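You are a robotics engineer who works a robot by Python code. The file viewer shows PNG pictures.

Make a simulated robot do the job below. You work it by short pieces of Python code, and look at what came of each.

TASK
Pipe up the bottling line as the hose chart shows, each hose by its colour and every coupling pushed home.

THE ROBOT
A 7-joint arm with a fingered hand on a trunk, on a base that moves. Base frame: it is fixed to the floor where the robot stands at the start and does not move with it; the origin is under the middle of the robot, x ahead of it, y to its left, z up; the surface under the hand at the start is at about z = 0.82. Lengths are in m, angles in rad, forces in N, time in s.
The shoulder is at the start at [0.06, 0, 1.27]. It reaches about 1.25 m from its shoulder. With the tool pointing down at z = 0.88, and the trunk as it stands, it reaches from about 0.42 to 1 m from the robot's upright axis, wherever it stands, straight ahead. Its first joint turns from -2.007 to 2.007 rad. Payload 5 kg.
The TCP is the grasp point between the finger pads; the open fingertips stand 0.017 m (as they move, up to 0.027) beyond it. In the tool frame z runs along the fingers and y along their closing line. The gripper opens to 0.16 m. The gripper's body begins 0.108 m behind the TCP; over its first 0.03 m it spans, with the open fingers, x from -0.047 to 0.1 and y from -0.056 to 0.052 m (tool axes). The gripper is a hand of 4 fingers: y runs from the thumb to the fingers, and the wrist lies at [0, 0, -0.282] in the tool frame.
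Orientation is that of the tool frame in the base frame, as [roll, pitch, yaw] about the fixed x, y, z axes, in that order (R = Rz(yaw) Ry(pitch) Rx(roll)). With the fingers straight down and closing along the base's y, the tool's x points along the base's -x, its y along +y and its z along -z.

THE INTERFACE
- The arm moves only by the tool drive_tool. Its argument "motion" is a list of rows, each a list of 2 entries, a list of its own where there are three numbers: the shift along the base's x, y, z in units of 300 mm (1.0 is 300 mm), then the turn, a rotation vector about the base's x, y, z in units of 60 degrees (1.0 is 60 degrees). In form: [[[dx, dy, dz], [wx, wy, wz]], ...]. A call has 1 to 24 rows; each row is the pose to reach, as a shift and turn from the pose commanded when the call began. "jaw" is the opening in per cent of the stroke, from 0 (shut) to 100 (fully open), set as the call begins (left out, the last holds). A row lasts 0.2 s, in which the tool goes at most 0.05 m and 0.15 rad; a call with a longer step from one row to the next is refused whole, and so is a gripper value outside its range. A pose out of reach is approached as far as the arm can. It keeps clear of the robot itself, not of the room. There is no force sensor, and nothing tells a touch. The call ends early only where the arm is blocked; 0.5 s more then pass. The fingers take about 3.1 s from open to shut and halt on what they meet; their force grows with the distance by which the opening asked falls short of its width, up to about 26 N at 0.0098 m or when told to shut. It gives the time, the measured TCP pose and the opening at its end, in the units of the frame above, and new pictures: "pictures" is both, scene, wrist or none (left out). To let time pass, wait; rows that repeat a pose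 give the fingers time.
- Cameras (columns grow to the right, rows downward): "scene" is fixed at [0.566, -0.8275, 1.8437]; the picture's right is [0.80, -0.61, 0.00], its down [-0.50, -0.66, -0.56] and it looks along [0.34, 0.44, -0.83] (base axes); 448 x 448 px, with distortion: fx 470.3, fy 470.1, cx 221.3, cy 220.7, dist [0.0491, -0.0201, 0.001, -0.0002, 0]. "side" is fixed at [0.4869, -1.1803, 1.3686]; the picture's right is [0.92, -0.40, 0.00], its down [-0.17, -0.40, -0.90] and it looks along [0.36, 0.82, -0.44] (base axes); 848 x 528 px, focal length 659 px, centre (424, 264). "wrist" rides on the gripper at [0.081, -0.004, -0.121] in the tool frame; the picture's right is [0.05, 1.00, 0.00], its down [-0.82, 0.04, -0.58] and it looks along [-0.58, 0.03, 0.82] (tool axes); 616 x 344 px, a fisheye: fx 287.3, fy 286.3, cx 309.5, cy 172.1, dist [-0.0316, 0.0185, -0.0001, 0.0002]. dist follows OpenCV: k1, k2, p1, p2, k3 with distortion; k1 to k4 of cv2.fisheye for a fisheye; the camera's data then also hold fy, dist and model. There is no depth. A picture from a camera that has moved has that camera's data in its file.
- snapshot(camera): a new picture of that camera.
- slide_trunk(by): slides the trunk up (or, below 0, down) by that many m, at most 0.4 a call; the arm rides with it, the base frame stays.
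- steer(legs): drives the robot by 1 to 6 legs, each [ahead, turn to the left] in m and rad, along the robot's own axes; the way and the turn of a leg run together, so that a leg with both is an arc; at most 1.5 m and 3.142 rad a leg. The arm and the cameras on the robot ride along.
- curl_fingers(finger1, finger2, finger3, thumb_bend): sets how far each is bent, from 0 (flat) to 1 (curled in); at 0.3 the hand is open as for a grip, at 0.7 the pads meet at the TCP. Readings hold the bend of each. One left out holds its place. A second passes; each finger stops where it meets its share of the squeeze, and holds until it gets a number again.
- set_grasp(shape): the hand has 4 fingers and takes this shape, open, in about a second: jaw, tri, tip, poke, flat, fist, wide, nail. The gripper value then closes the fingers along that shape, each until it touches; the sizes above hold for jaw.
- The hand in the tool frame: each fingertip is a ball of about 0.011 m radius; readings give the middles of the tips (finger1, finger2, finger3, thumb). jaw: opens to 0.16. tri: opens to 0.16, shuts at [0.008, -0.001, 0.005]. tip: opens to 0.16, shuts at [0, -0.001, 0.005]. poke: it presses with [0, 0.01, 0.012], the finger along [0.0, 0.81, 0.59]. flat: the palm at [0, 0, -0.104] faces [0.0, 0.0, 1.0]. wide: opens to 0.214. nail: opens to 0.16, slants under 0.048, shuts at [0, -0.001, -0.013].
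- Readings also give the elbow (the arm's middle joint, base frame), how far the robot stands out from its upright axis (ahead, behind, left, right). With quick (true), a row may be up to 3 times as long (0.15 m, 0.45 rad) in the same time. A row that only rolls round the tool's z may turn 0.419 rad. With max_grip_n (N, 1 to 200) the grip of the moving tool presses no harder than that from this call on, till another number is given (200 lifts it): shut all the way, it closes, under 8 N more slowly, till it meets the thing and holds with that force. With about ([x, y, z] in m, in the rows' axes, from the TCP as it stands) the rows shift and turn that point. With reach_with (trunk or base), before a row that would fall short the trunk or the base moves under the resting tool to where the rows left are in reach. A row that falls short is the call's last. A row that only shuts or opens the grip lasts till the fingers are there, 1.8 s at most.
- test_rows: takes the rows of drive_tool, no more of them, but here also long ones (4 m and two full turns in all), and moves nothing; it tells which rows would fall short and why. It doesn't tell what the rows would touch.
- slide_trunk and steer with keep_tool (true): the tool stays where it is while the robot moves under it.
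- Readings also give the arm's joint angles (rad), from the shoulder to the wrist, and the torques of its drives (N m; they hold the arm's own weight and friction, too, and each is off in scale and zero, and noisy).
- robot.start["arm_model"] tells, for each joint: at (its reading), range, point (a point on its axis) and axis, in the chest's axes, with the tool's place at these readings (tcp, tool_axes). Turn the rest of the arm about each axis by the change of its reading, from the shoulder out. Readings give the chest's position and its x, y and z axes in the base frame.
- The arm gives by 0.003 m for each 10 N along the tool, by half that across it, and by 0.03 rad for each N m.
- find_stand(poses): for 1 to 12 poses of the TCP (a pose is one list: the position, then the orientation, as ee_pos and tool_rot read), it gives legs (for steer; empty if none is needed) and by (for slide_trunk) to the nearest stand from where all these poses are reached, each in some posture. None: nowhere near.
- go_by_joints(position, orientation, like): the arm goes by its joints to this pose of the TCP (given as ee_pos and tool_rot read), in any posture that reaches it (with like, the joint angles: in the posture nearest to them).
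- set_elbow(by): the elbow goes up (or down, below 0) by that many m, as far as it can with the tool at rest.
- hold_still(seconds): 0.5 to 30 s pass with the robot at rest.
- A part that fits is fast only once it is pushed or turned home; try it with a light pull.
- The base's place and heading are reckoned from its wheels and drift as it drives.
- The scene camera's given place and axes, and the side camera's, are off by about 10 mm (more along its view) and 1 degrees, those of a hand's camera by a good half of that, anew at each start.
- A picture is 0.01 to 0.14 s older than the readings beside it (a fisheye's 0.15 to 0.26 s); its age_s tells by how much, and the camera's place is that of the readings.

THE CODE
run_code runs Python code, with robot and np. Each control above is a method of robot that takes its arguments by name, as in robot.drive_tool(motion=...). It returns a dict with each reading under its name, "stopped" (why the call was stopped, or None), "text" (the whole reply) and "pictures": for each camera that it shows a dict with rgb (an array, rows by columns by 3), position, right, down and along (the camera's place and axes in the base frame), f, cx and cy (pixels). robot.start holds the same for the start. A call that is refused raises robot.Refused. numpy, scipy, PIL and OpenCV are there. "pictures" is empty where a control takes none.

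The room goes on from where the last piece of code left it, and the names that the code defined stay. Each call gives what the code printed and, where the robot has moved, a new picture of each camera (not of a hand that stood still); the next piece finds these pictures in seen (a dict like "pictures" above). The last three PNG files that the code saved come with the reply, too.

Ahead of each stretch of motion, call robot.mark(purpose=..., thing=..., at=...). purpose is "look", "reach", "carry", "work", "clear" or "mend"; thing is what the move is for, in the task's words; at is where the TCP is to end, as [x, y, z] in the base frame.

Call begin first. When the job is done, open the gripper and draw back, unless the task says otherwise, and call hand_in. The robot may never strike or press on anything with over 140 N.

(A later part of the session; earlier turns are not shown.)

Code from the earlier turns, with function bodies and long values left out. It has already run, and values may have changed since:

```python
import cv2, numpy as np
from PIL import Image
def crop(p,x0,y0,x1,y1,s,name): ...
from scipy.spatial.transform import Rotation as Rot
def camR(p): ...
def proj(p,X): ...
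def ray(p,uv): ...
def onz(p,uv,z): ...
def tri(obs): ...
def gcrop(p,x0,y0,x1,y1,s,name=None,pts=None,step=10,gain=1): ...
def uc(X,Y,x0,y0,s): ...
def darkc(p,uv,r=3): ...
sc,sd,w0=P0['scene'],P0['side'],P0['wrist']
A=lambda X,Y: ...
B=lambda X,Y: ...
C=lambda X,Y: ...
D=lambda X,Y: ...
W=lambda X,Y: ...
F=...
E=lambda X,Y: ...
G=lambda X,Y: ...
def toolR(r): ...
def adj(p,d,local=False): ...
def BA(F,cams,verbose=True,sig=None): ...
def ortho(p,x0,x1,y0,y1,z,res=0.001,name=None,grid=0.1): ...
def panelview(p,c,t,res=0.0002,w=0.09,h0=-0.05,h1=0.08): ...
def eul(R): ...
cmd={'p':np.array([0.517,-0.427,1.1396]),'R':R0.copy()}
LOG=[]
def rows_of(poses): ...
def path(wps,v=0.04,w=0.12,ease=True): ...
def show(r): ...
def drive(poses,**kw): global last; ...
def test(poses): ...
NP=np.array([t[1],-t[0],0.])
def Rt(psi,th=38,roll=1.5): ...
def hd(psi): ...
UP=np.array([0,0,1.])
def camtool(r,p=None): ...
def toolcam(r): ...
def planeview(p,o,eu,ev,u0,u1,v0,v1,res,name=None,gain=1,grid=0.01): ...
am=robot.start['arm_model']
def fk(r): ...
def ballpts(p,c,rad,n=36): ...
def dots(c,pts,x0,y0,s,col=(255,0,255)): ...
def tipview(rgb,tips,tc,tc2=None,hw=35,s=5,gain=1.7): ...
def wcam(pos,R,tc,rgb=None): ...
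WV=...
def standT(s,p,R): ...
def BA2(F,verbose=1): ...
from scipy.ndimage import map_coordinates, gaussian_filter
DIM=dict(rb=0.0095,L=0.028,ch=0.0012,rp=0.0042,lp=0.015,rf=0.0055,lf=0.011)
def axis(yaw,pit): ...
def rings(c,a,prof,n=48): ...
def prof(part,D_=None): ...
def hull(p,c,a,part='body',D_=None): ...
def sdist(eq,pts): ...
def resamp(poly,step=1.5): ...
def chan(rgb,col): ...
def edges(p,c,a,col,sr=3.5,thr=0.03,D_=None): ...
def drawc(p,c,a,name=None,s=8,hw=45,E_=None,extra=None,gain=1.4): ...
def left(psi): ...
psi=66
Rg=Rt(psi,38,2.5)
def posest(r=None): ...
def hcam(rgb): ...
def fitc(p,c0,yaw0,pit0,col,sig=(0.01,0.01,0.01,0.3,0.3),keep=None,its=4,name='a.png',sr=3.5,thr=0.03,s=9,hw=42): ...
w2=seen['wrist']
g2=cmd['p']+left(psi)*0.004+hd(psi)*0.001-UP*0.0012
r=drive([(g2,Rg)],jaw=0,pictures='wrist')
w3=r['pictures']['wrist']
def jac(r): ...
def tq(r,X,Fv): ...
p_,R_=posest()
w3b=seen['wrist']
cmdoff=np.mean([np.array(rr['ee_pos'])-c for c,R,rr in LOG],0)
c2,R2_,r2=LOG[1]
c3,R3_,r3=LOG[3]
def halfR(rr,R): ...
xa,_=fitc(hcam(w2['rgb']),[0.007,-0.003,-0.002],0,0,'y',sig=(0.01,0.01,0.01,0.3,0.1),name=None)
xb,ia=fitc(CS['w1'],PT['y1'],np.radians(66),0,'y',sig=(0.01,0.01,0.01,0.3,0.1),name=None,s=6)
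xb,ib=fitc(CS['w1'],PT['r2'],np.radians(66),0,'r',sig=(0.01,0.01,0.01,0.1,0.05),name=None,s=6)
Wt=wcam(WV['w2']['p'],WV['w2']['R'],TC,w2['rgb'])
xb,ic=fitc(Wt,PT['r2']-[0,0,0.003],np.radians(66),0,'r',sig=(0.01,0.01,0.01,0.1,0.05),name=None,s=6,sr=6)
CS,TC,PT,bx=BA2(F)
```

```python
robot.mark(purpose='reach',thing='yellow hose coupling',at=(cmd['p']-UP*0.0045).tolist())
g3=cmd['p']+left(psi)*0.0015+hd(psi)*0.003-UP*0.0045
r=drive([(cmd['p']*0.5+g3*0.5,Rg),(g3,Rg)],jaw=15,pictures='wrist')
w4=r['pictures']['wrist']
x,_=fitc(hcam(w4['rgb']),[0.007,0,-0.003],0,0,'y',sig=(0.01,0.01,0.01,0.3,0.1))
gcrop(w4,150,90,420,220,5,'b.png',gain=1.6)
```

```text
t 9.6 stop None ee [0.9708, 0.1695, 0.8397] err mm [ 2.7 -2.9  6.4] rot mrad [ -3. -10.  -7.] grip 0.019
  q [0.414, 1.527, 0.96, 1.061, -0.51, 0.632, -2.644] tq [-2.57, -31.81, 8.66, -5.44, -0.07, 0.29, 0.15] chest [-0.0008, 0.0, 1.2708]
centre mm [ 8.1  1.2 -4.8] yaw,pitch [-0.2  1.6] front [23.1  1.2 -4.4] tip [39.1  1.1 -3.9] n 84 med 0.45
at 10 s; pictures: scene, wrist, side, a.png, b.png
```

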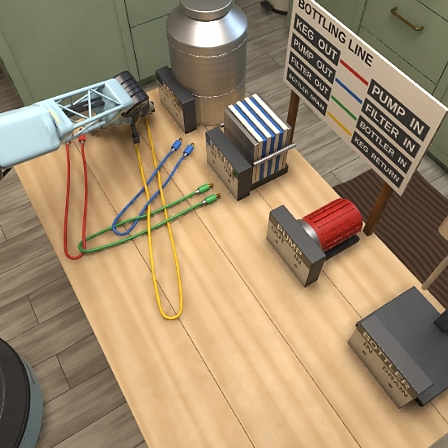

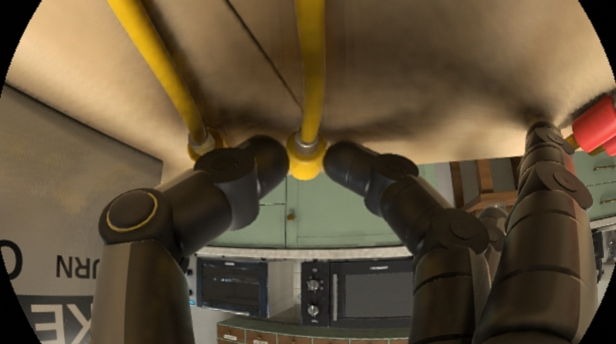

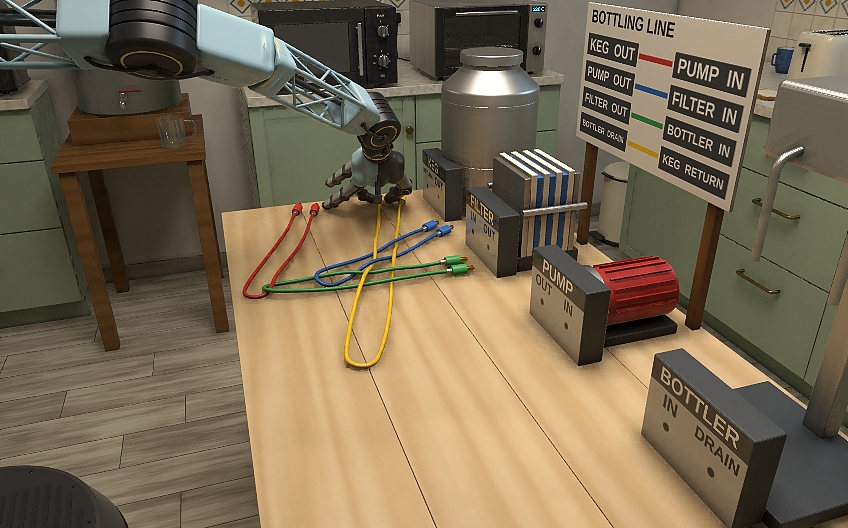

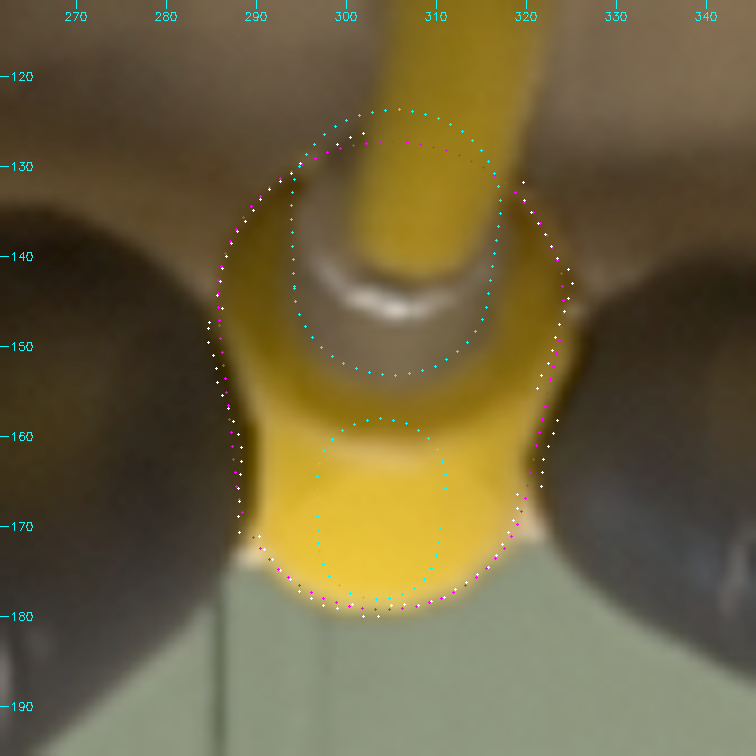

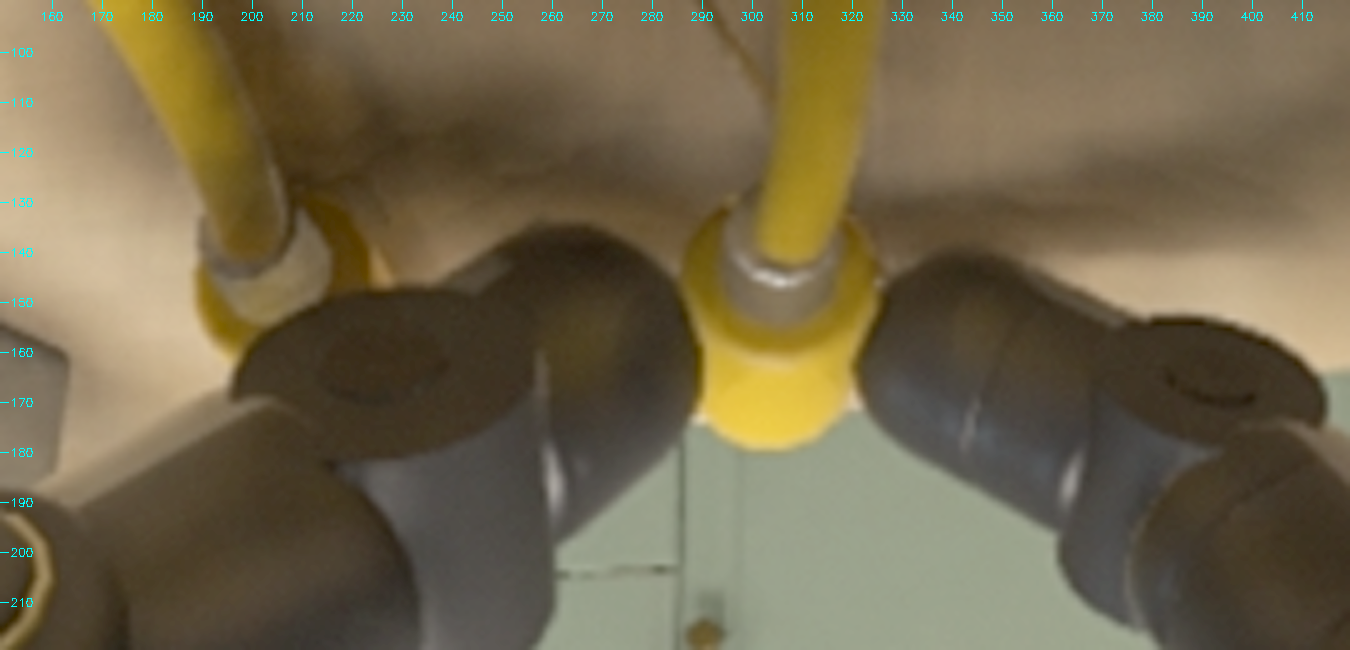

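```python
print(r['bend'],r['fingertips'])
g4=cmd['p']+UP*0.0045
r=drive([(g4,Rg)])
r=drive([(g4,Rg)],jaw=0,pictures='wrist');print(r['bend'],r['fingertips'])
w5=r['pictures']['wrist']
x,ia=fitc(hcam(w5['rgb']),[0.007,0,-0.003],0,0,'y',sig=(0.01,0.01,0.01,0.3,0.1),name=None,s=8)
robot.mark(purpose='carry',thing='yellow hose coupling',at=(PT['bot_drain']-NP*0.07).tolist())
r=drive([(g4+UP*z-hd(psi)*z*0.2,Rg) for z in (0.006,0.014,0.024,0.036)],pictures='wrist');print(r['bend'],r['fingertips'])
w6=r['pictures']['wrist']
x,ib=fitc(hcam(w6['rgb']),x[:3],0,0,'y',sig=(0.01,0.01,0.01,0.3,0.2),name=None,s=8)
Image.fromarray(np.hstack([ia,ib])).save('a.png')
```

```text
[0.05, 0.66, 0.08, 0.65] [[0.0298, 0.1202, -0.0097], [0.0001, 0.0189, 0.0061], [-0.0295, 0.1147, -0.007], [0.0003, -0.0193, 0.0018]]
t 10.5 stop None ee [0.9692, 0.173, 0.84] err mm [1.1 0.6 2.2] rot mrad [-3. -6. -2.] grip 0.0253
  q [0.412, 1.522, 0.958, 1.066, -0.51, 0.634, -2.639] tq [0.47, -35.77, 11.69, -10.28, 0.07, -0.54, 0.03] chest [-0.0004, 0.0003, 1.2707]
t 12.0 stop None ee [0.9706, 0.172, 0.8404] err mm [ 2.5 -0.4  2.6] rot mrad [ 1. -2. -2.] grip 0.014
  q [0.41, 1.525, 0.96, 1.059, -0.508, 0.639, -2.641] tq [-0.7, -36.0, 11.91, -7.08, 0.22, 0.16, -0.06] chest [0.0007, -0.0007, 1.2696]
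[0.13, 0.7, 0.13, 0.65] [[0.0305, 0.1121, -0.0038], [-0.0001, 0.0116, 0.0048], [-0.0303, 0.1119, -0.0052], [0.0003, -0.02, 0.003]]
centre mm [ 9.  -1.7 -6.2] yaw,pitch [-3.  0.] front [24.  -2.5 -6.2] tip [40.  -3.3 -6.2] n 71 med 0.65
t 13.3 stop None ee [0.9654, 0.1664, 0.8748] err mm [0.2 0.6 1. ] rot mrad [-2. -1. -3.] grip 0.013
  q [0.436, 1.47, 0.963, 1.115, -0.501, 0.644, -2.615] tq [0.02, -39.04, 13.88, -9.83, 0.4, -0.48, -0.06] chest [0.0011, -0.0005, 1.2696]
[0.27, 0.69, 0.28, 0.66] [[0.03, 0.095, 0.0053], [0.0001, 0.0129, 0.0051], [-0.0304, 0.093, 0.0048], [-0.0001, -0.0208, 0.0046]]
centre mm [ 7.9 -2.  -7. ] yaw,pitch [-1.2  6.8] front [22.8 -2.3 -5.2] tip [38.7 -2.7 -3.3] n 89 med 0.48
at 13 s; pictures: scene, wrist, side, a.png
```

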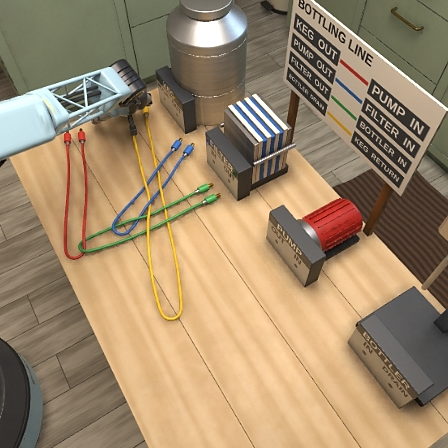

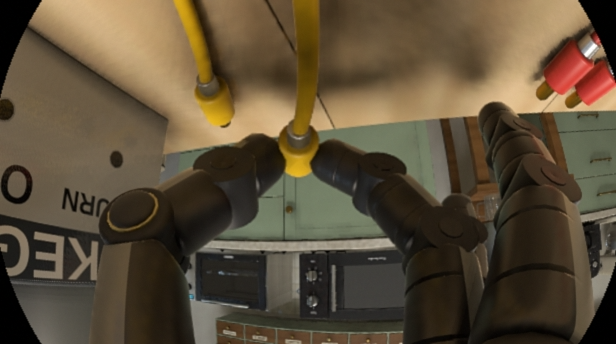

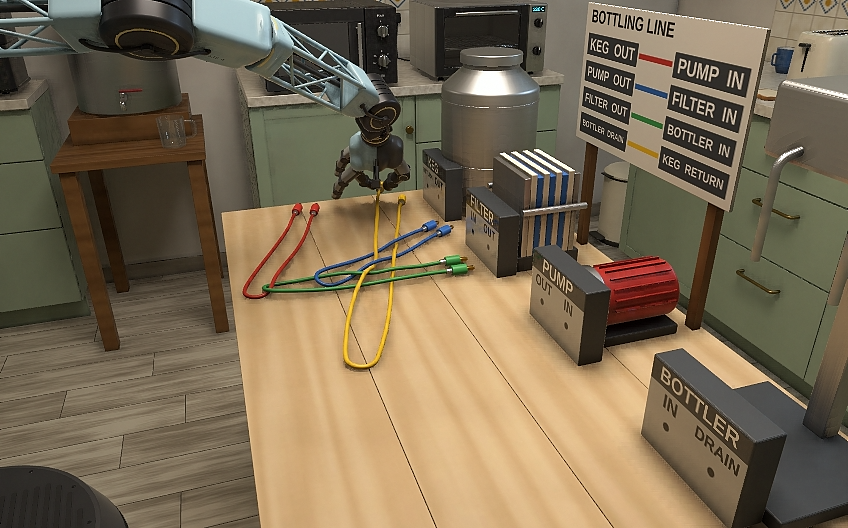

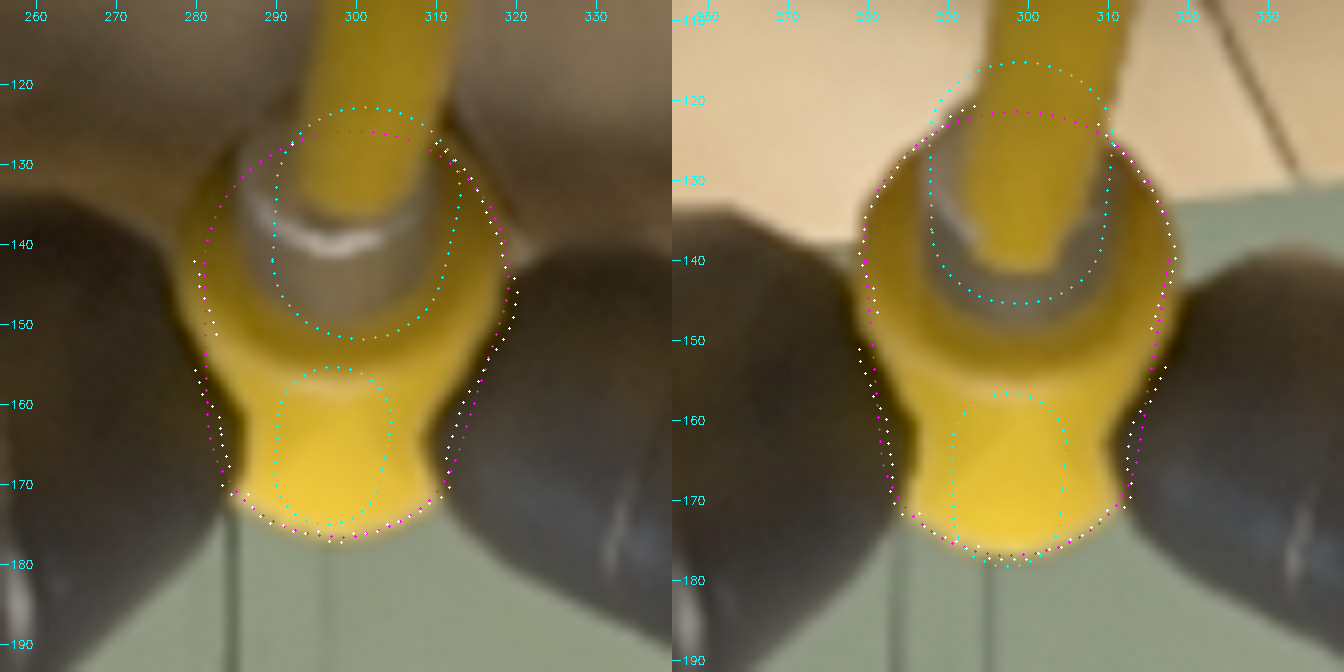

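```python
r=robot.curl_fingers(finger1=0.0,finger3=0.0);print(r['text'])
w7=robot.snapshot(camera='wrist')['pictures']['wrist']
gcrop(w7,250,110,350,195,9,'a.png',gain=1.4)
```

```text
t: 14.3
ee_pos: [0.9654, 0.1663, 0.8748]
tool_rot: [3.086, 0.662, -2.024]
grip_width: 0.1328
shape: fingers
bend: [0.03, 0.69, 0.03, 0.66]
fingertips: [[0.0299, 0.1226, -0.0141], [0.0001, 0.0129, 0.0051], [-0.0305, 0.1238, -0.0139], [-0.0006, -0.02, 0.0039]]
joint angles: [0.435, 1.471, 0.965, 1.114, -0.501, 0.648, -2.616]
joint torques: [0.07, -39.87, 14.31, -10.43, 0.35, -0.48, -0.04]
elbow: [0.5288, -0.1741, 1.2946]
trunk travel left (down, up): [-0.625, 0.365]
robot x, y, heading: [0.0016, -0.0021, 0.002]
stands out: [1.031, 0.31, 0.35, 0.35]
chest position: [0.001, -0.0006, 1.2696]
chest axes: [[1.0, 0.0, -0.0002], [0.0, 1.0, 0.0], [0.0002, 0.0, 1.0]]
at 14 s; pictures: scene, wrist, side, a.png
```

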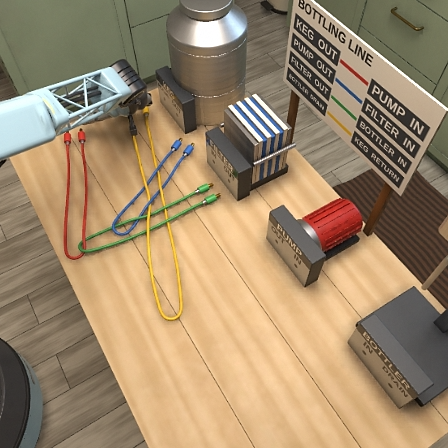

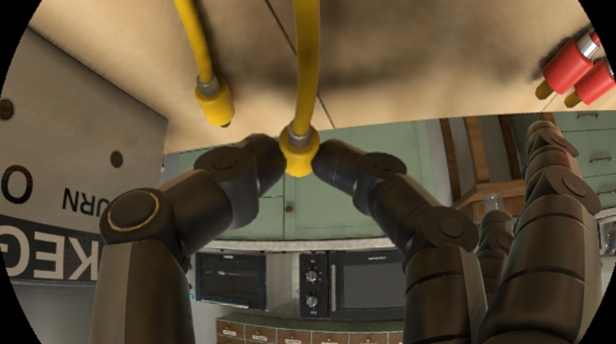

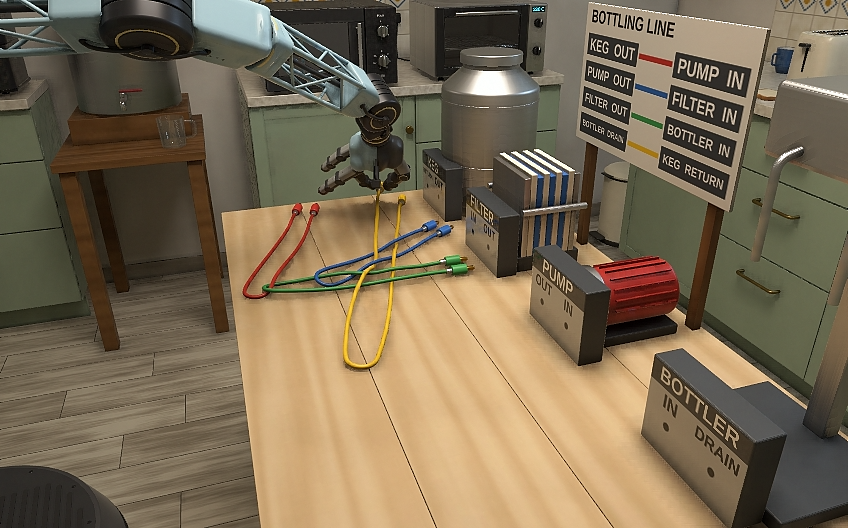

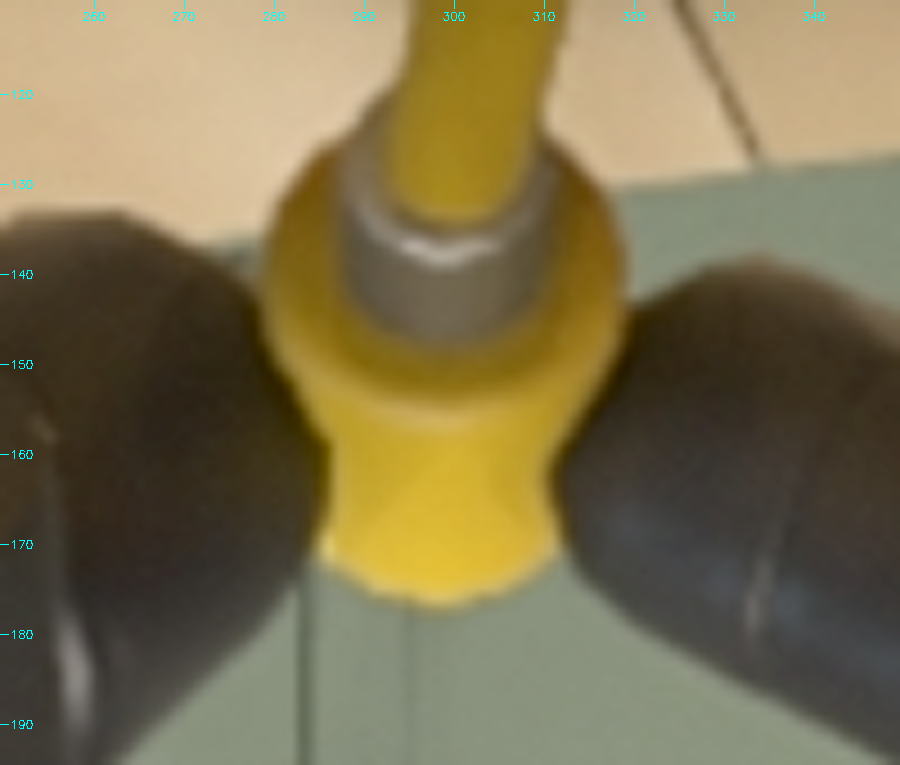

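```python
robot.mark(purpose='carry',thing='yellow hose coupling',at=[0.85,-0.55,0.96])
ps=path([([0.935,0.09,0.965],Rt(52,38,2.5)),([0.88,-0.15,1.0],Rt(26,38,2.5)),([0.855,-0.40,0.98],Rt(4,38,2.5)),([0.85,-0.55,0.955],Rt(-6,38,2.5))],v=0.036)
print(len(ps));test(ps)
r=drive(ps);print(r['bend'])
```

```text
23
every row is in reach
fingertips at the last pose, as now bent (base frame): [[0.832, -0.424, 0.953], [0.856, -0.537, 0.951], [0.878, -0.431, 0.99], [0.851, -0.57, 0.951]]
t 19.5 stop None ee [0.8516, -0.5496, 0.9557] err mm [1.6 0.4 0.7] rot mrad [-1. -3.  2.] grip 0.13
  q [1.072, 1.185, 0.648, 1.265, -0.302, 0.316, -2.128] tq [-0.64, -38.9, 10.19, -16.67, 0.02, -1.53, -0.04] chest [0.001, -0.0006, 1.2696]
[0.0, 0.73, 0.0, 0.67]
at 20 s; pictures: scene, wrist, side
```

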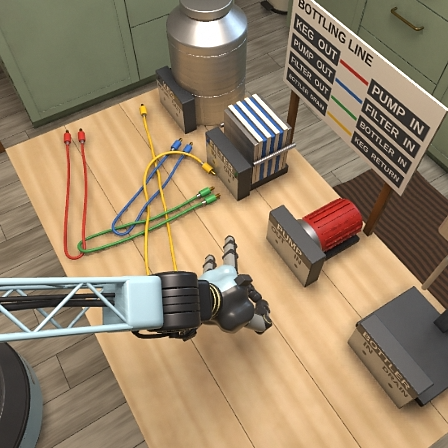

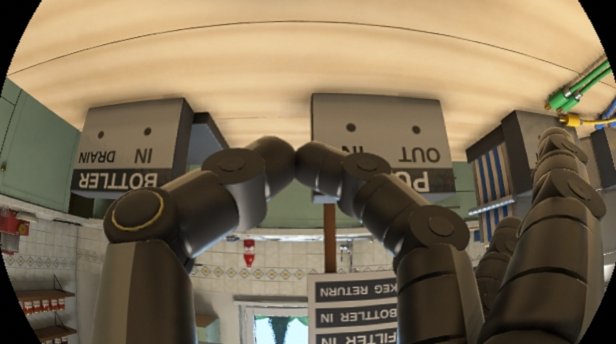

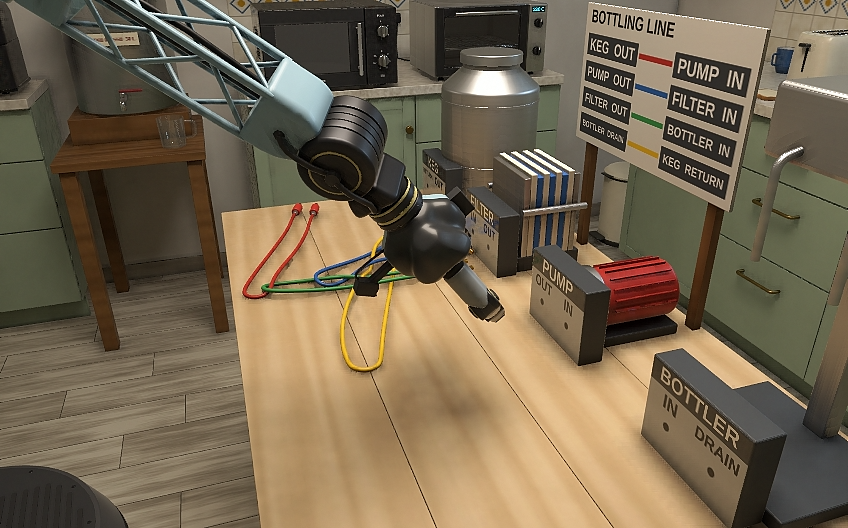

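```python
def fx(nm,p): 
    q=dict(CS[nm]);q['rgb']=p['rgb'];return q
S1=fx('sc',seen['scene'])
ortho(S1,0.65,1.15,-0.5,0.25,0.829,0.0006,'a.png',grid=0.05)
w8=seen['wrist'];p_,R_=posest();WV['w8']=dict(p=p_,R=R_,rgb=w8['rgb'],stand=0)
W8=wcam(p_,R_,TC,w8['rgb'])
gcrop(W8,500,50,616,160,9,'b.png',pts=proj(W8,[PT[k] for k in ('g1','g2','fil_br','fil_out','fil_in')]),gain=1.3)
gcrop(W8,60,80,480,215,3,'c.png',pts=proj(W8,[PT[k] for k in PT if k[:3] in('pum','bot')]),gain=1.3)
```

```text
at 20 s; pictures: a.png, b.png, c.png
```

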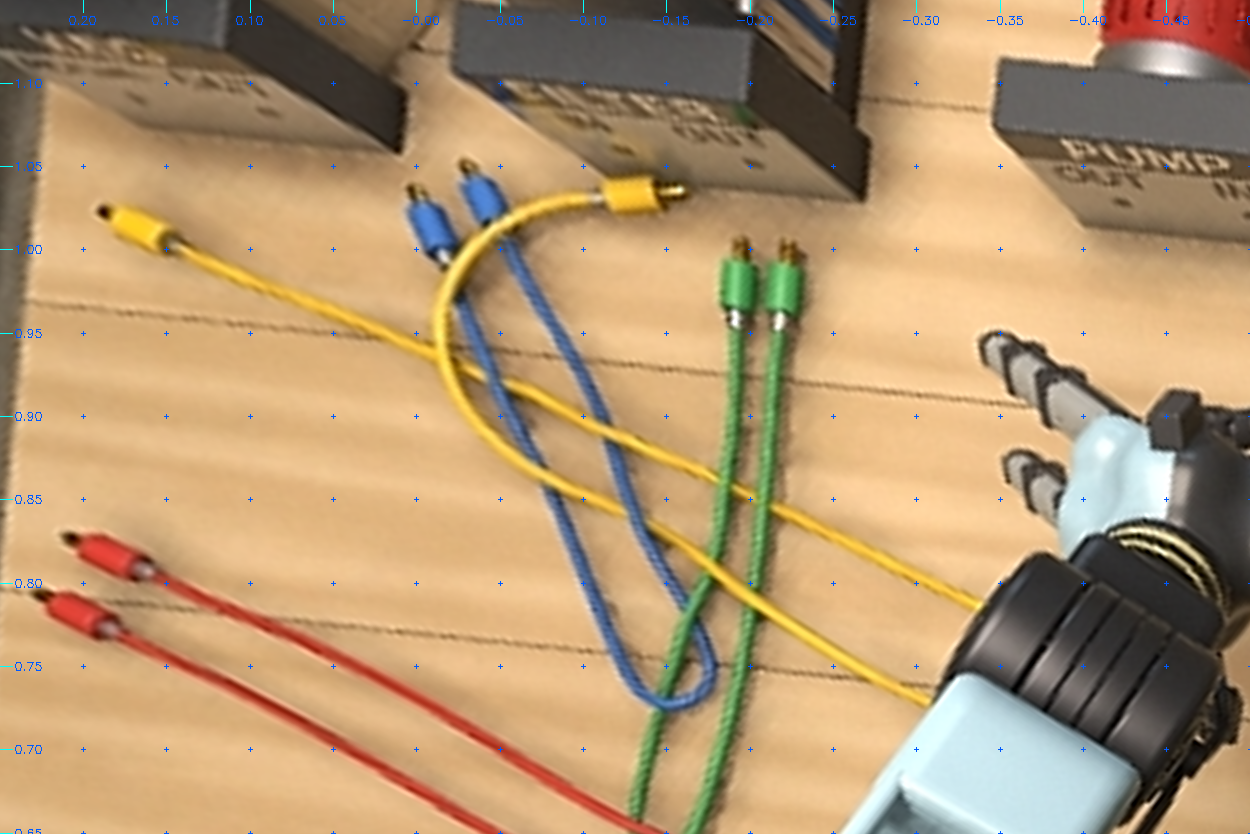

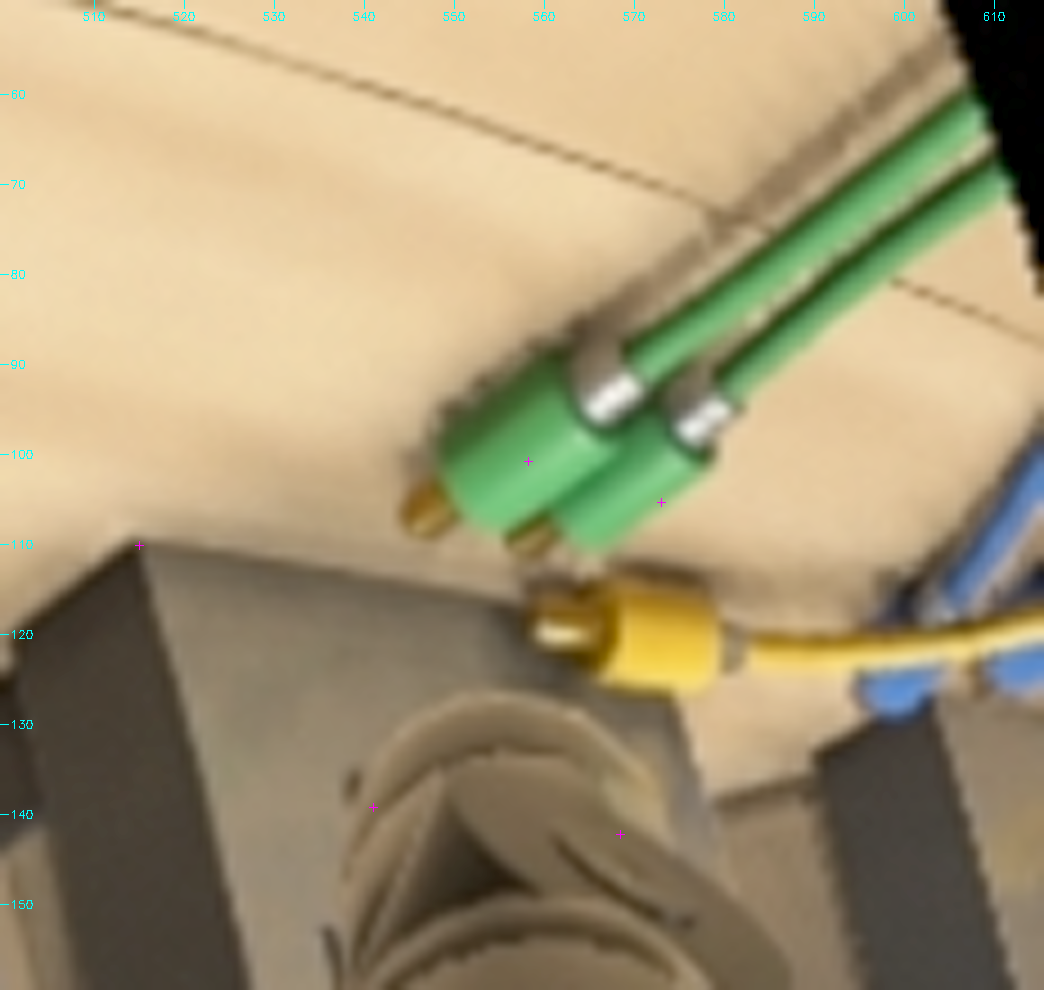

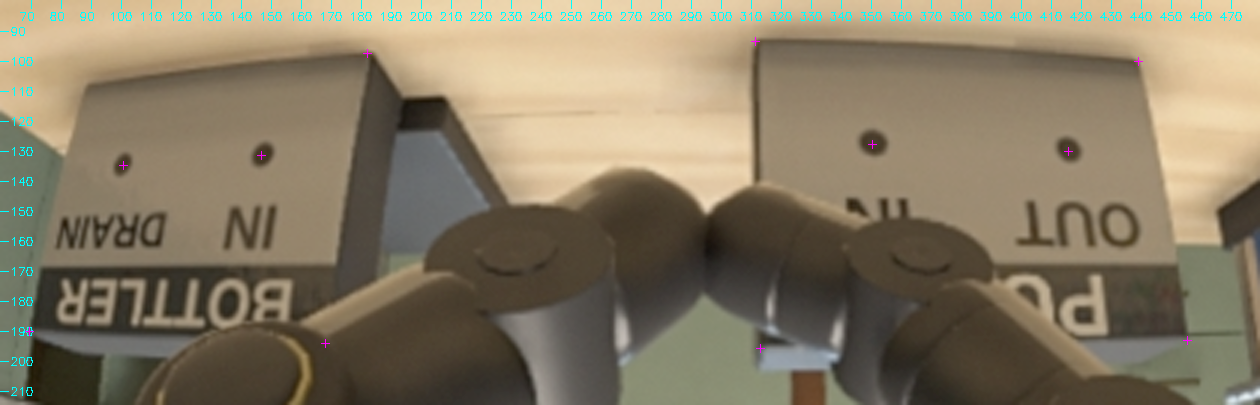

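```python
for k,uv in dict(pump_in=(350.5,127),pump_out=(416,129.5),bot_in=(147.3,131),bot_drain=(100.5,134.5)).items(): F[k]['w8']=darkc(w8,uv,7)
Cc=lambda X,Y:uc(X,Y,60,80,3)
F['pump_br']['w8']=Cc(756,40);F['pump_bl']['w8']=Cc(1139,60);F['pump_tl']['w8']=Cc(1186,337);F['bot_bl']['w8']=Cc(369,52);F['fil_br']['w8']=uc(135,540,500,50,9)
robot.mark(purpose='mend',thing='yellow hose',at=[0.945,-0.03,0.85])
ps=path([([0.875,-0.25,0.965],Rt(-4,38,2.5)),([0.925,-0.035,0.905],Rt(-2,38,2.5))],v=0.042)
r=drive(ps,jaw=16);print(r['shape'],r['bend'],r['fingertips'])
```

```text
t 22.8 stop None ee [0.9257, -0.0353, 0.9031] err mm [ 0.7 -0.3 -1.9] rot mrad [-1.  1. -5.] grip 0.0268
  q [0.136, 0.984, 0.112, 1.674, 0.103, -0.176, -1.728] tq [-0.16, -36.44, 2.85, -15.31, -0.19, -1.85, -0.07] chest [-0.0005, -0.0002, 1.2701]
tip [0.01, 0.64, 0.0, 0.63] [[0.0293, 0.1245, -0.0148], [-0.0001, 0.0226, 0.0059], [-0.0302, 0.1253, -0.0151], [0.0002, -0.0254, 0.0043]]
at 23 s; pictures: scene, wrist, side
```

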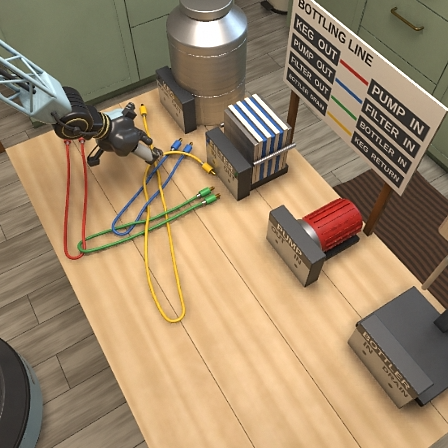

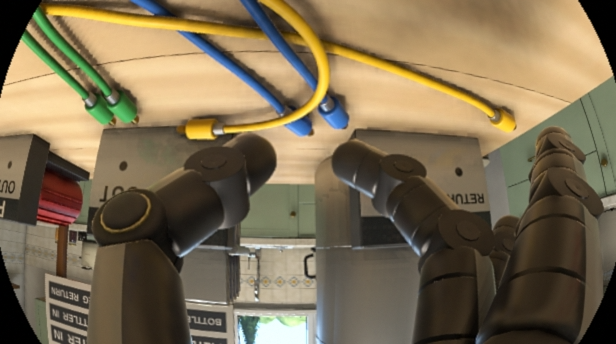

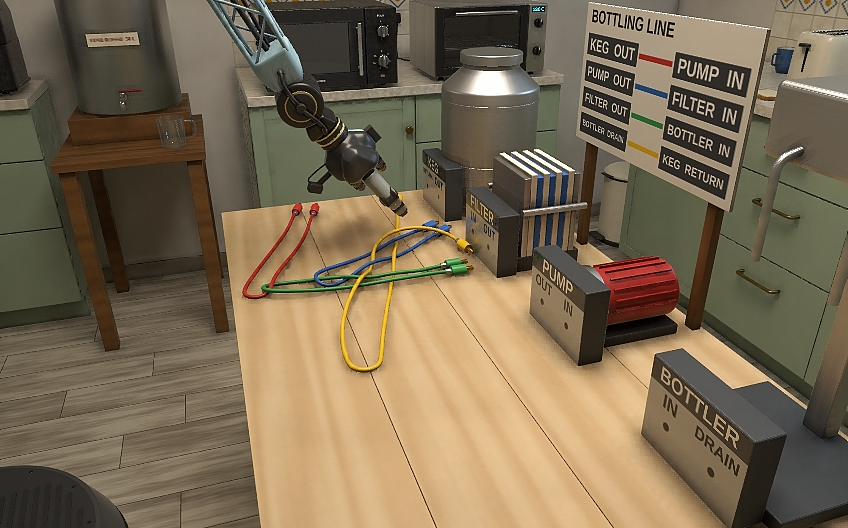

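```python
w9=seen['wrist'];p_,R_=posest();WV['w9']=dict(p=p_,R=R_,rgb=w9['rgb'],stand=0)
W9=wcam(p_,R_,TC,w9['rgb'])
F['fil_out']['w9']=darkc(w9,proj(W9,PT['fil_out'])[0],7);F['keg_ret']['w9']=darkc(w9,proj(W9,PT['keg_ret'])[0],7)
print(proj(W9,PT['fil_out']),F['fil_out']['w9'],proj(W9,PT['keg_ret']),F['keg_ret']['w9'])
CS,TC,PT,bx=BA2(F);W9=CS['w9']
S1=fx('sc',seen['scene']);D1=fx('sd',seen['side'])
hp=[(283,12),(303,28),(317,48),(323.5,70),(323,90),(313,105),(295,116),(270,124),(240,128)]
zs=np.arange(0.828,0.875,0.001)
cd=chan(D1['rgb'],'y');cs_=chan(S1['rgb'],'y')
pts=[]
for uv in hp:
    X=np.array([onz(W9,uv,z) for z in zs]);a=proj(D1,X);b=proj(S1,X)
    va=map_coordinates(cd,[a[:,1],a[:,0]],order=1);vb=map_coordinates(cs_,[b[:,1],b[:,0]],order=1)
    i=(va+vb).argmax();print(uv,X[i].round(4),zs[va.argmax()].round(3),zs[vb.argmax()].round(3));pts.append(X[i])
gcrop(W9,160,0,380,160,5,'a.png',pts=hp)
gcrop(D1,350,200,490,290,8,'b.png',pts=proj(D1,pts))
```

```text
[[122.20508229 165.95779853]] [122.89309032 165.53277705] [[458.99974472 172.96017266]] [458.47254252 171.63382819]
cams [-0.003   0.0132 -0.0182 -0.0041  0.0082 -0.0035 -0.0014 -0.0006 -0.0014
  0.0005  0.0038 -0.0062] 
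mount [ 0.003  -0.001   0.0122 -0.0062 -0.0069  0.0007] z [0.8231 0.9399 0.8662] stand [ 0.  0. -0.] cost 44.7
tips [[-0.2, 0.1], [0.7, -0.5], [1.7, -1.1], [-0.4, 1.5], [-0.6, -0.8], [-0.0, -0.6], [-0.1, -3.6], [0.5, 3.1]]
views [[0.2, -0.1, 0.0, -1.4, -0.5, -0.3], [-0.4, 0.3, -0.6, -0.1, 0.9, 0.7], [-0.0, 0.1, -0.3, 0.0, 0.7, -0.3], [0.4, -0.3, 0.5, -0.0, -0.6, -0.4], [-0.1, -0.1, -0.0, 0.4, 0.1, 0.1], [-0.1, 0.0, 0.5, 0.9, -0.7, -0.2]]
keg_ret [1.0719 0.1308 0.8663] {'sc': (0.2, -0.3), 'sd': (0.3, -0.0), 'w1': (0.1, -0.2), 'w9': (0.0, 0.1)}
keg_out [1.0643 0.0554 0.8661] {'sc': (-0.4, 0.4), 'sd': (0.2, -0.1), 'w1': (-0.0, 0.1)}
fil_in [ 1.042  -0.1486  0.8662] {'sc': (0.3, -0.5), 'sd': (-0.1, 0.2), 'w0': (-0.1, -0.1)}
fil_out [ 1.0343 -0.224   0.8661] {'sc': (0.0, -0.2), 'sd': (0.1, -0.1), 'w0': (-0.0, -0.0), 'w9': (-0.0, -0.0)}
pump_out [ 1.0119 -0.4374  0.8662] {'sc': (0.0, 0.0), 'sd': (0.1, 0.0), 'w0': (-0.0, 0.0), 'w8': (-0.0, 0.0)}
pump_in [ 1.0042 -0.5128  0.8661] {'sc': (-0.3, 0.1), 'sd': (0.2, -0.1), 'w0': (0.1, 0.2), 'w8': (0.0, -0.0)}
bot_in [ 0.9792 -0.7453  0.8662] {'sc': (0.4, -0.5), 'sd': (-0.1, 0.1), 'w0': (0.1, 0.1), 'w8': (-0.1, -0.1)}
bot_drain [ 0.9717 -0.8207  0.8662] {'sc': (-0.1, 0.2), 'sd': (0.1, -0.0), 'w8': (0.1, 0.1)}
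g1 [ 0.9818 -0.1838  0.8341] {'sc': (0.5, -0.0), 'sd': (-0.1, -0.4), 'w0': (-0.0, -0.6)}
g2 [ 0.9769 -0.2227  0.8332] {'sc': (0.6, 0.1), 'sd': (0.0, -0.6), 'w0': (0.0, -1.0)}
b1 [ 1.0141 -0.0094  0.8301] {'sc': (0.1, -0.0), 'sd': (-0.1, 0.0)}
b2 [ 1.0306 -0.0465  0.8305] {'sc': (0.1, -0.0), 'sd': (-0.0, 0.0)}
y1 [0.98   0.1748 0.8315] {'sd': (-0.6, 0.8), 'w1': (-0.1, 0.0), 'w2': (-0.0, 0.1)}
y2 [1.015  0.1565 0.8325] {'sd': (-1.0, 1.1), 'w1': (-0.2, 0.2)}
r1 [0.7823 0.2    0.8315] {'sc': (0.2, -0.1), 'sd': (-0.1, 0.0)}
r2 [0.8161 0.1773 0.8327] {'sc': (0.3, 0.8), 'sd': (-0.1, 0.3), 'w1': (0.2, -0.0), 'w2': (-0.2, 0.2)}
(283, 12) [ 0.8946 -0.0448  0.835 ] 0.835 0.835
(303, 28) [ 0.9067 -0.0354  0.835 ] 0.835 0.834
(317, 48) [ 0.9223 -0.0279  0.836 ] 0.836 0.852
(323.5, 70) [ 0.941  -0.0236  0.838 ] 0.838 0.838
(323, 90) [ 0.9657 -0.023   0.837 ] 0.837 0.828
(313, 105) [ 0.9938 -0.0295  0.833 ] 0.833 0.848
(295, 116) [ 1.0102 -0.0443  0.834 ] 0.834 0.85
(270, 124) [ 1.0264 -0.0673  0.833 ] 0.831 0.843
(240, 128) [ 1.0178 -0.0922  0.84  ] 0.84 0.838
at 23 s; pictures: a.png, b.png
```

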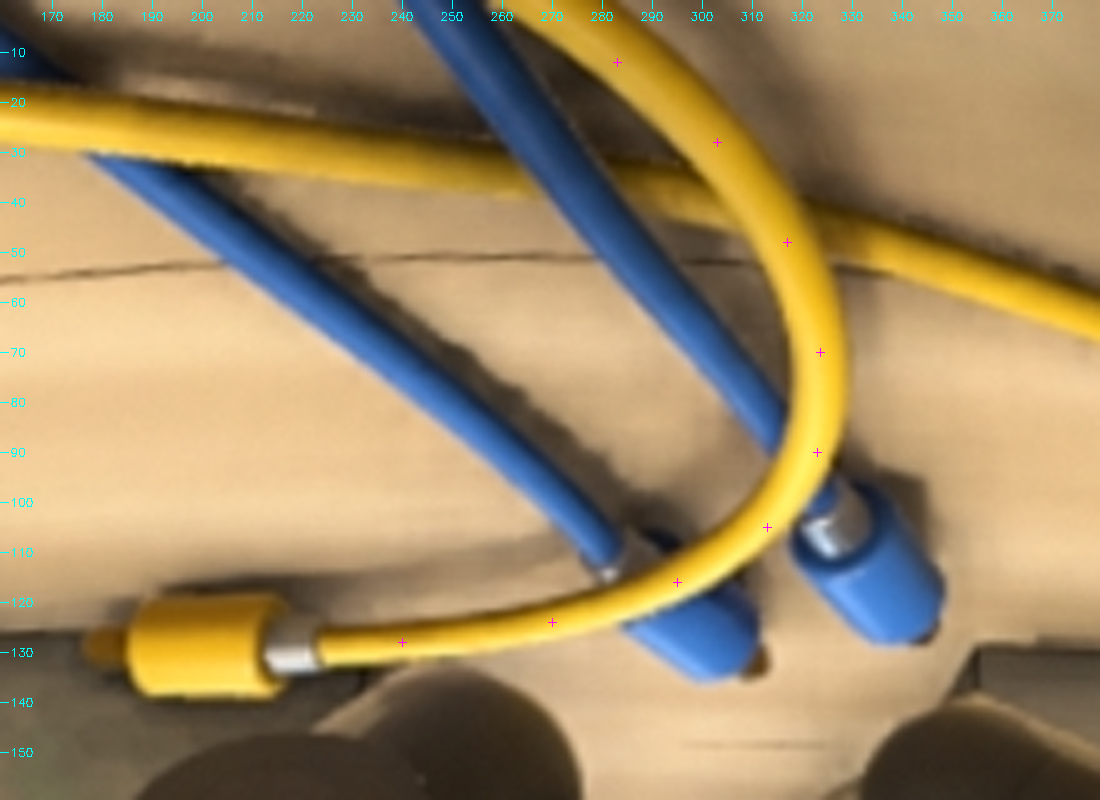

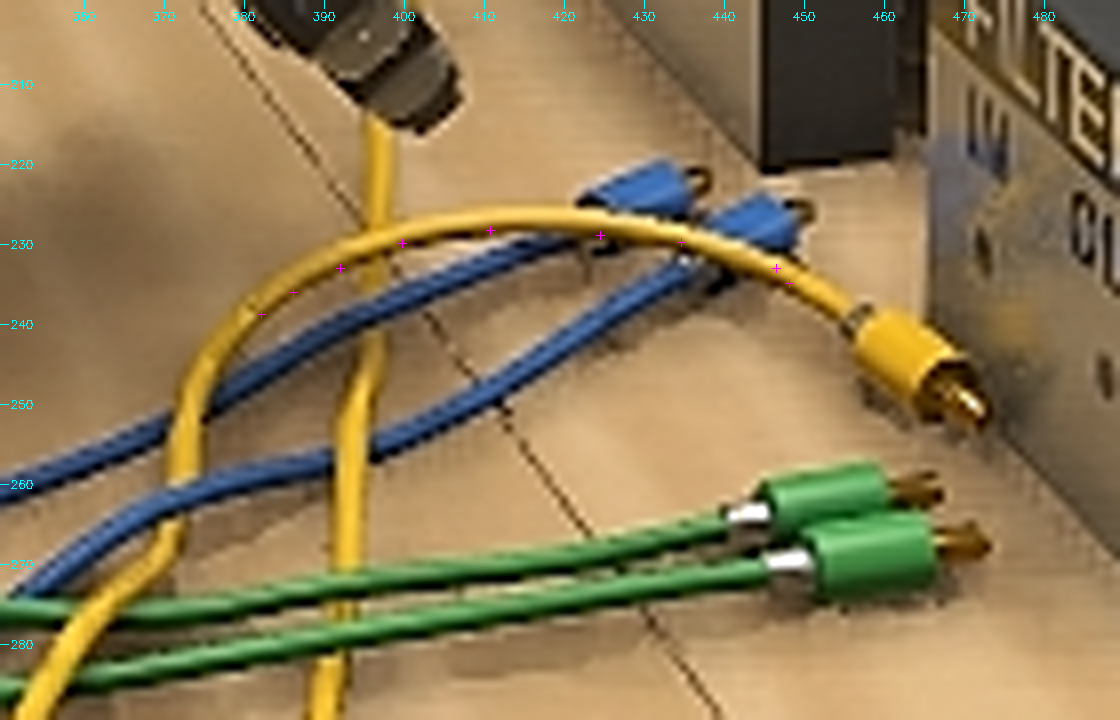

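```python
gcrop(D1,305,235,415,295,12,'a.png',gain=1.2)
a=gcrop(sc,105,160,185,240,9);b=gcrop(S1,105,160,185,240,9)
Image.fromarray(np.hstack([a,b])).save('b.png')
a=gcrop(sd,305,235,415,295,8);b=gcrop(W9,0,0,220,60,4)
Image.fromarray(np.vstack([a,b])).save('c.png')
```

```text
at 23 s; pictures: a.png, b.png, c.png
```

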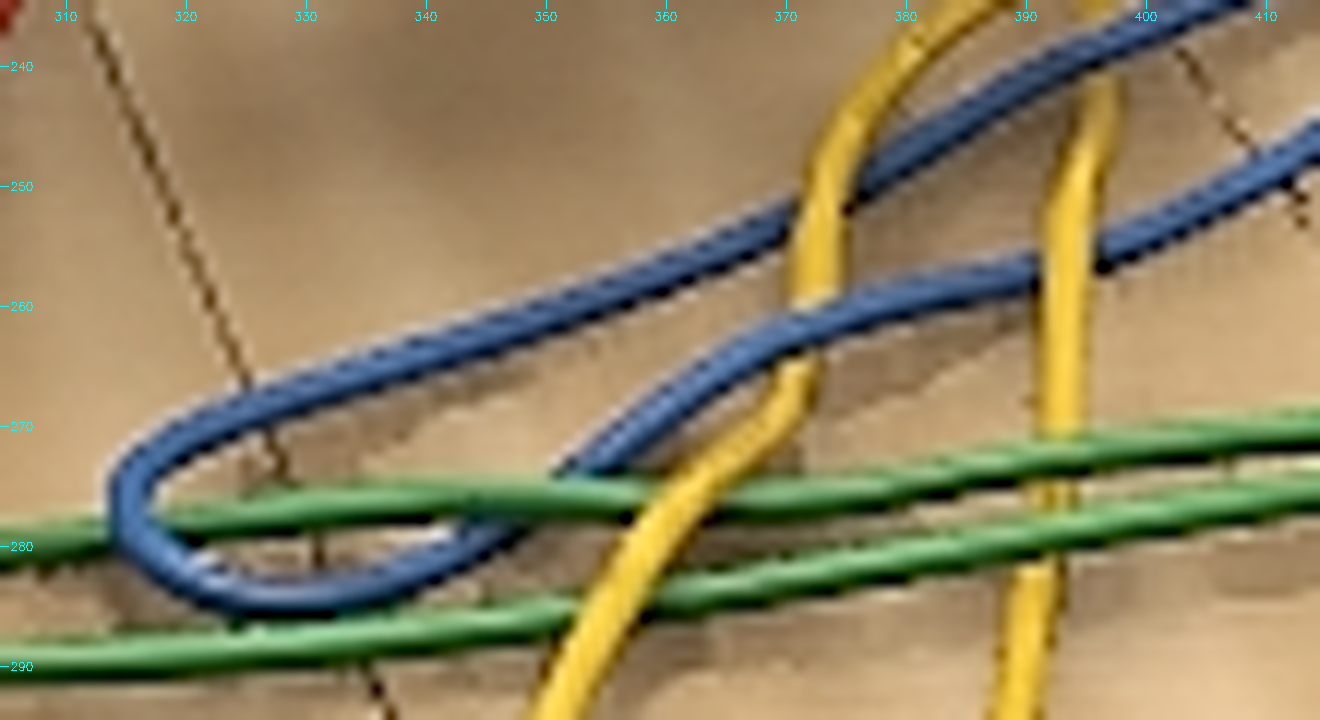

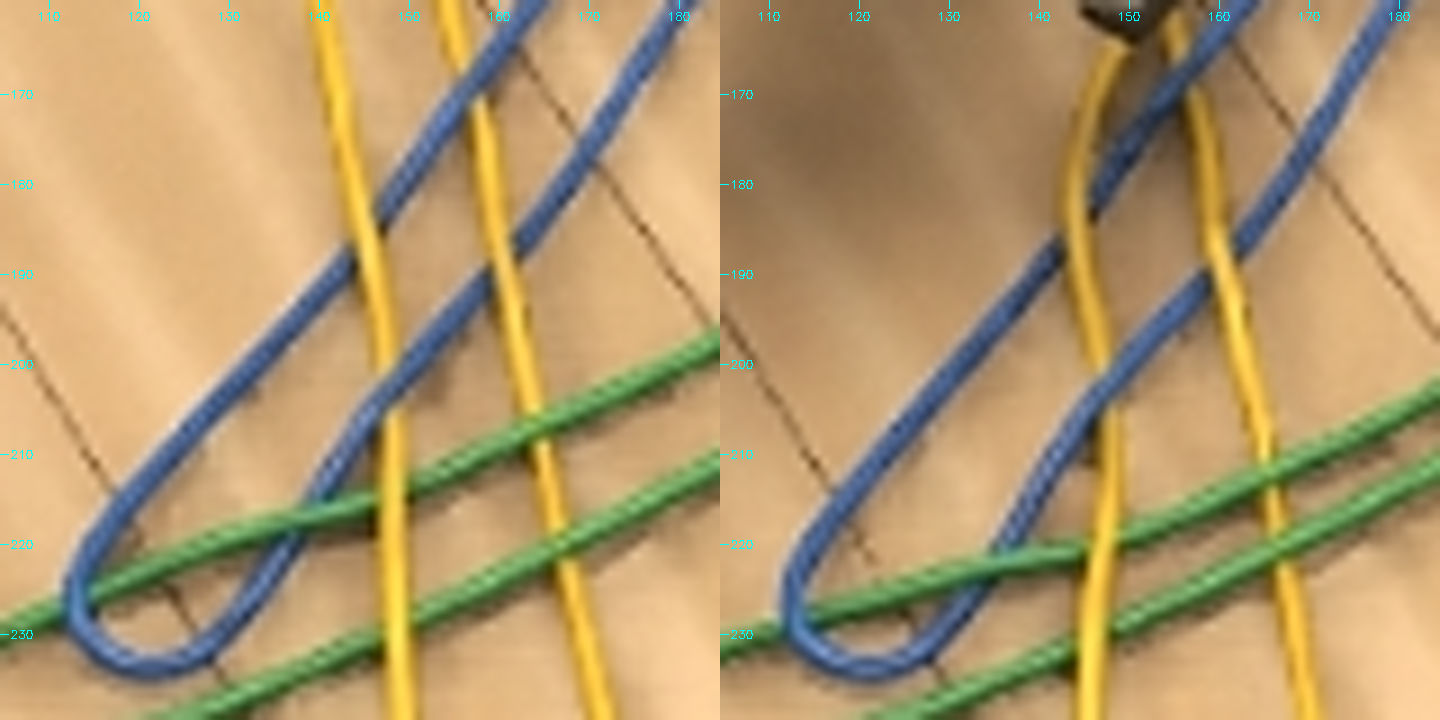

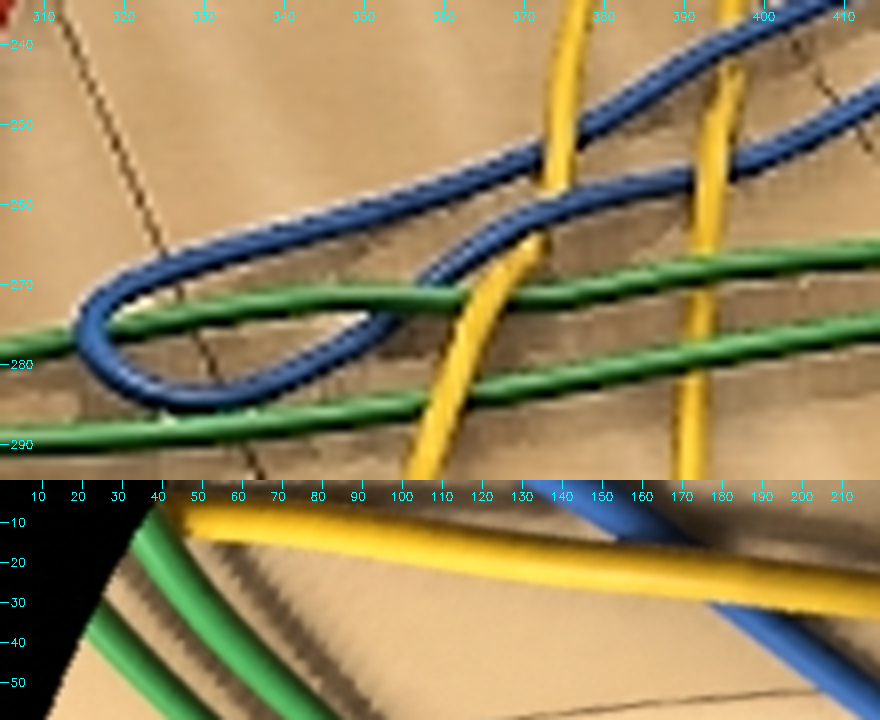

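```python
def hosepts(pa,pb,col,guess,zr=(0.824,0.86)):
    ca=gaussian_filter(chan(pa['rgb'],col),0.6);cb=gaussian_filter(chan(pb['rgb'],col),0.6);out=[]
    for (c,n) in guess:
        ss,zz=np.meshgrid(np.arange(-0.012,0.012,0.0005),np.arange(zr[0],zr[1],0.0005));X=np.array([c[0],c[1],0])+ss.reshape(-1,1)*n+zz.reshape(-1,1)*UP
        a=proj(pa,X);b=proj(pb,X);v=map_coordinates(ca,[a[:,1],a[:,0]],order=1)+map_coordinates(cb,[b[:,1],b[:,0]],order=1)
        m=v>v.max()-0.04;out.append(X[m].mean(0));print(out[-1].round(4),X[m].std(0).round(4))
    return np.array(out)
ortho(S1,0.58,0.95,-0.5,-0.05,0.833,0.0004,'a.png',grid=0.05)
```

```text
at 23 s; pictures: a.png
```

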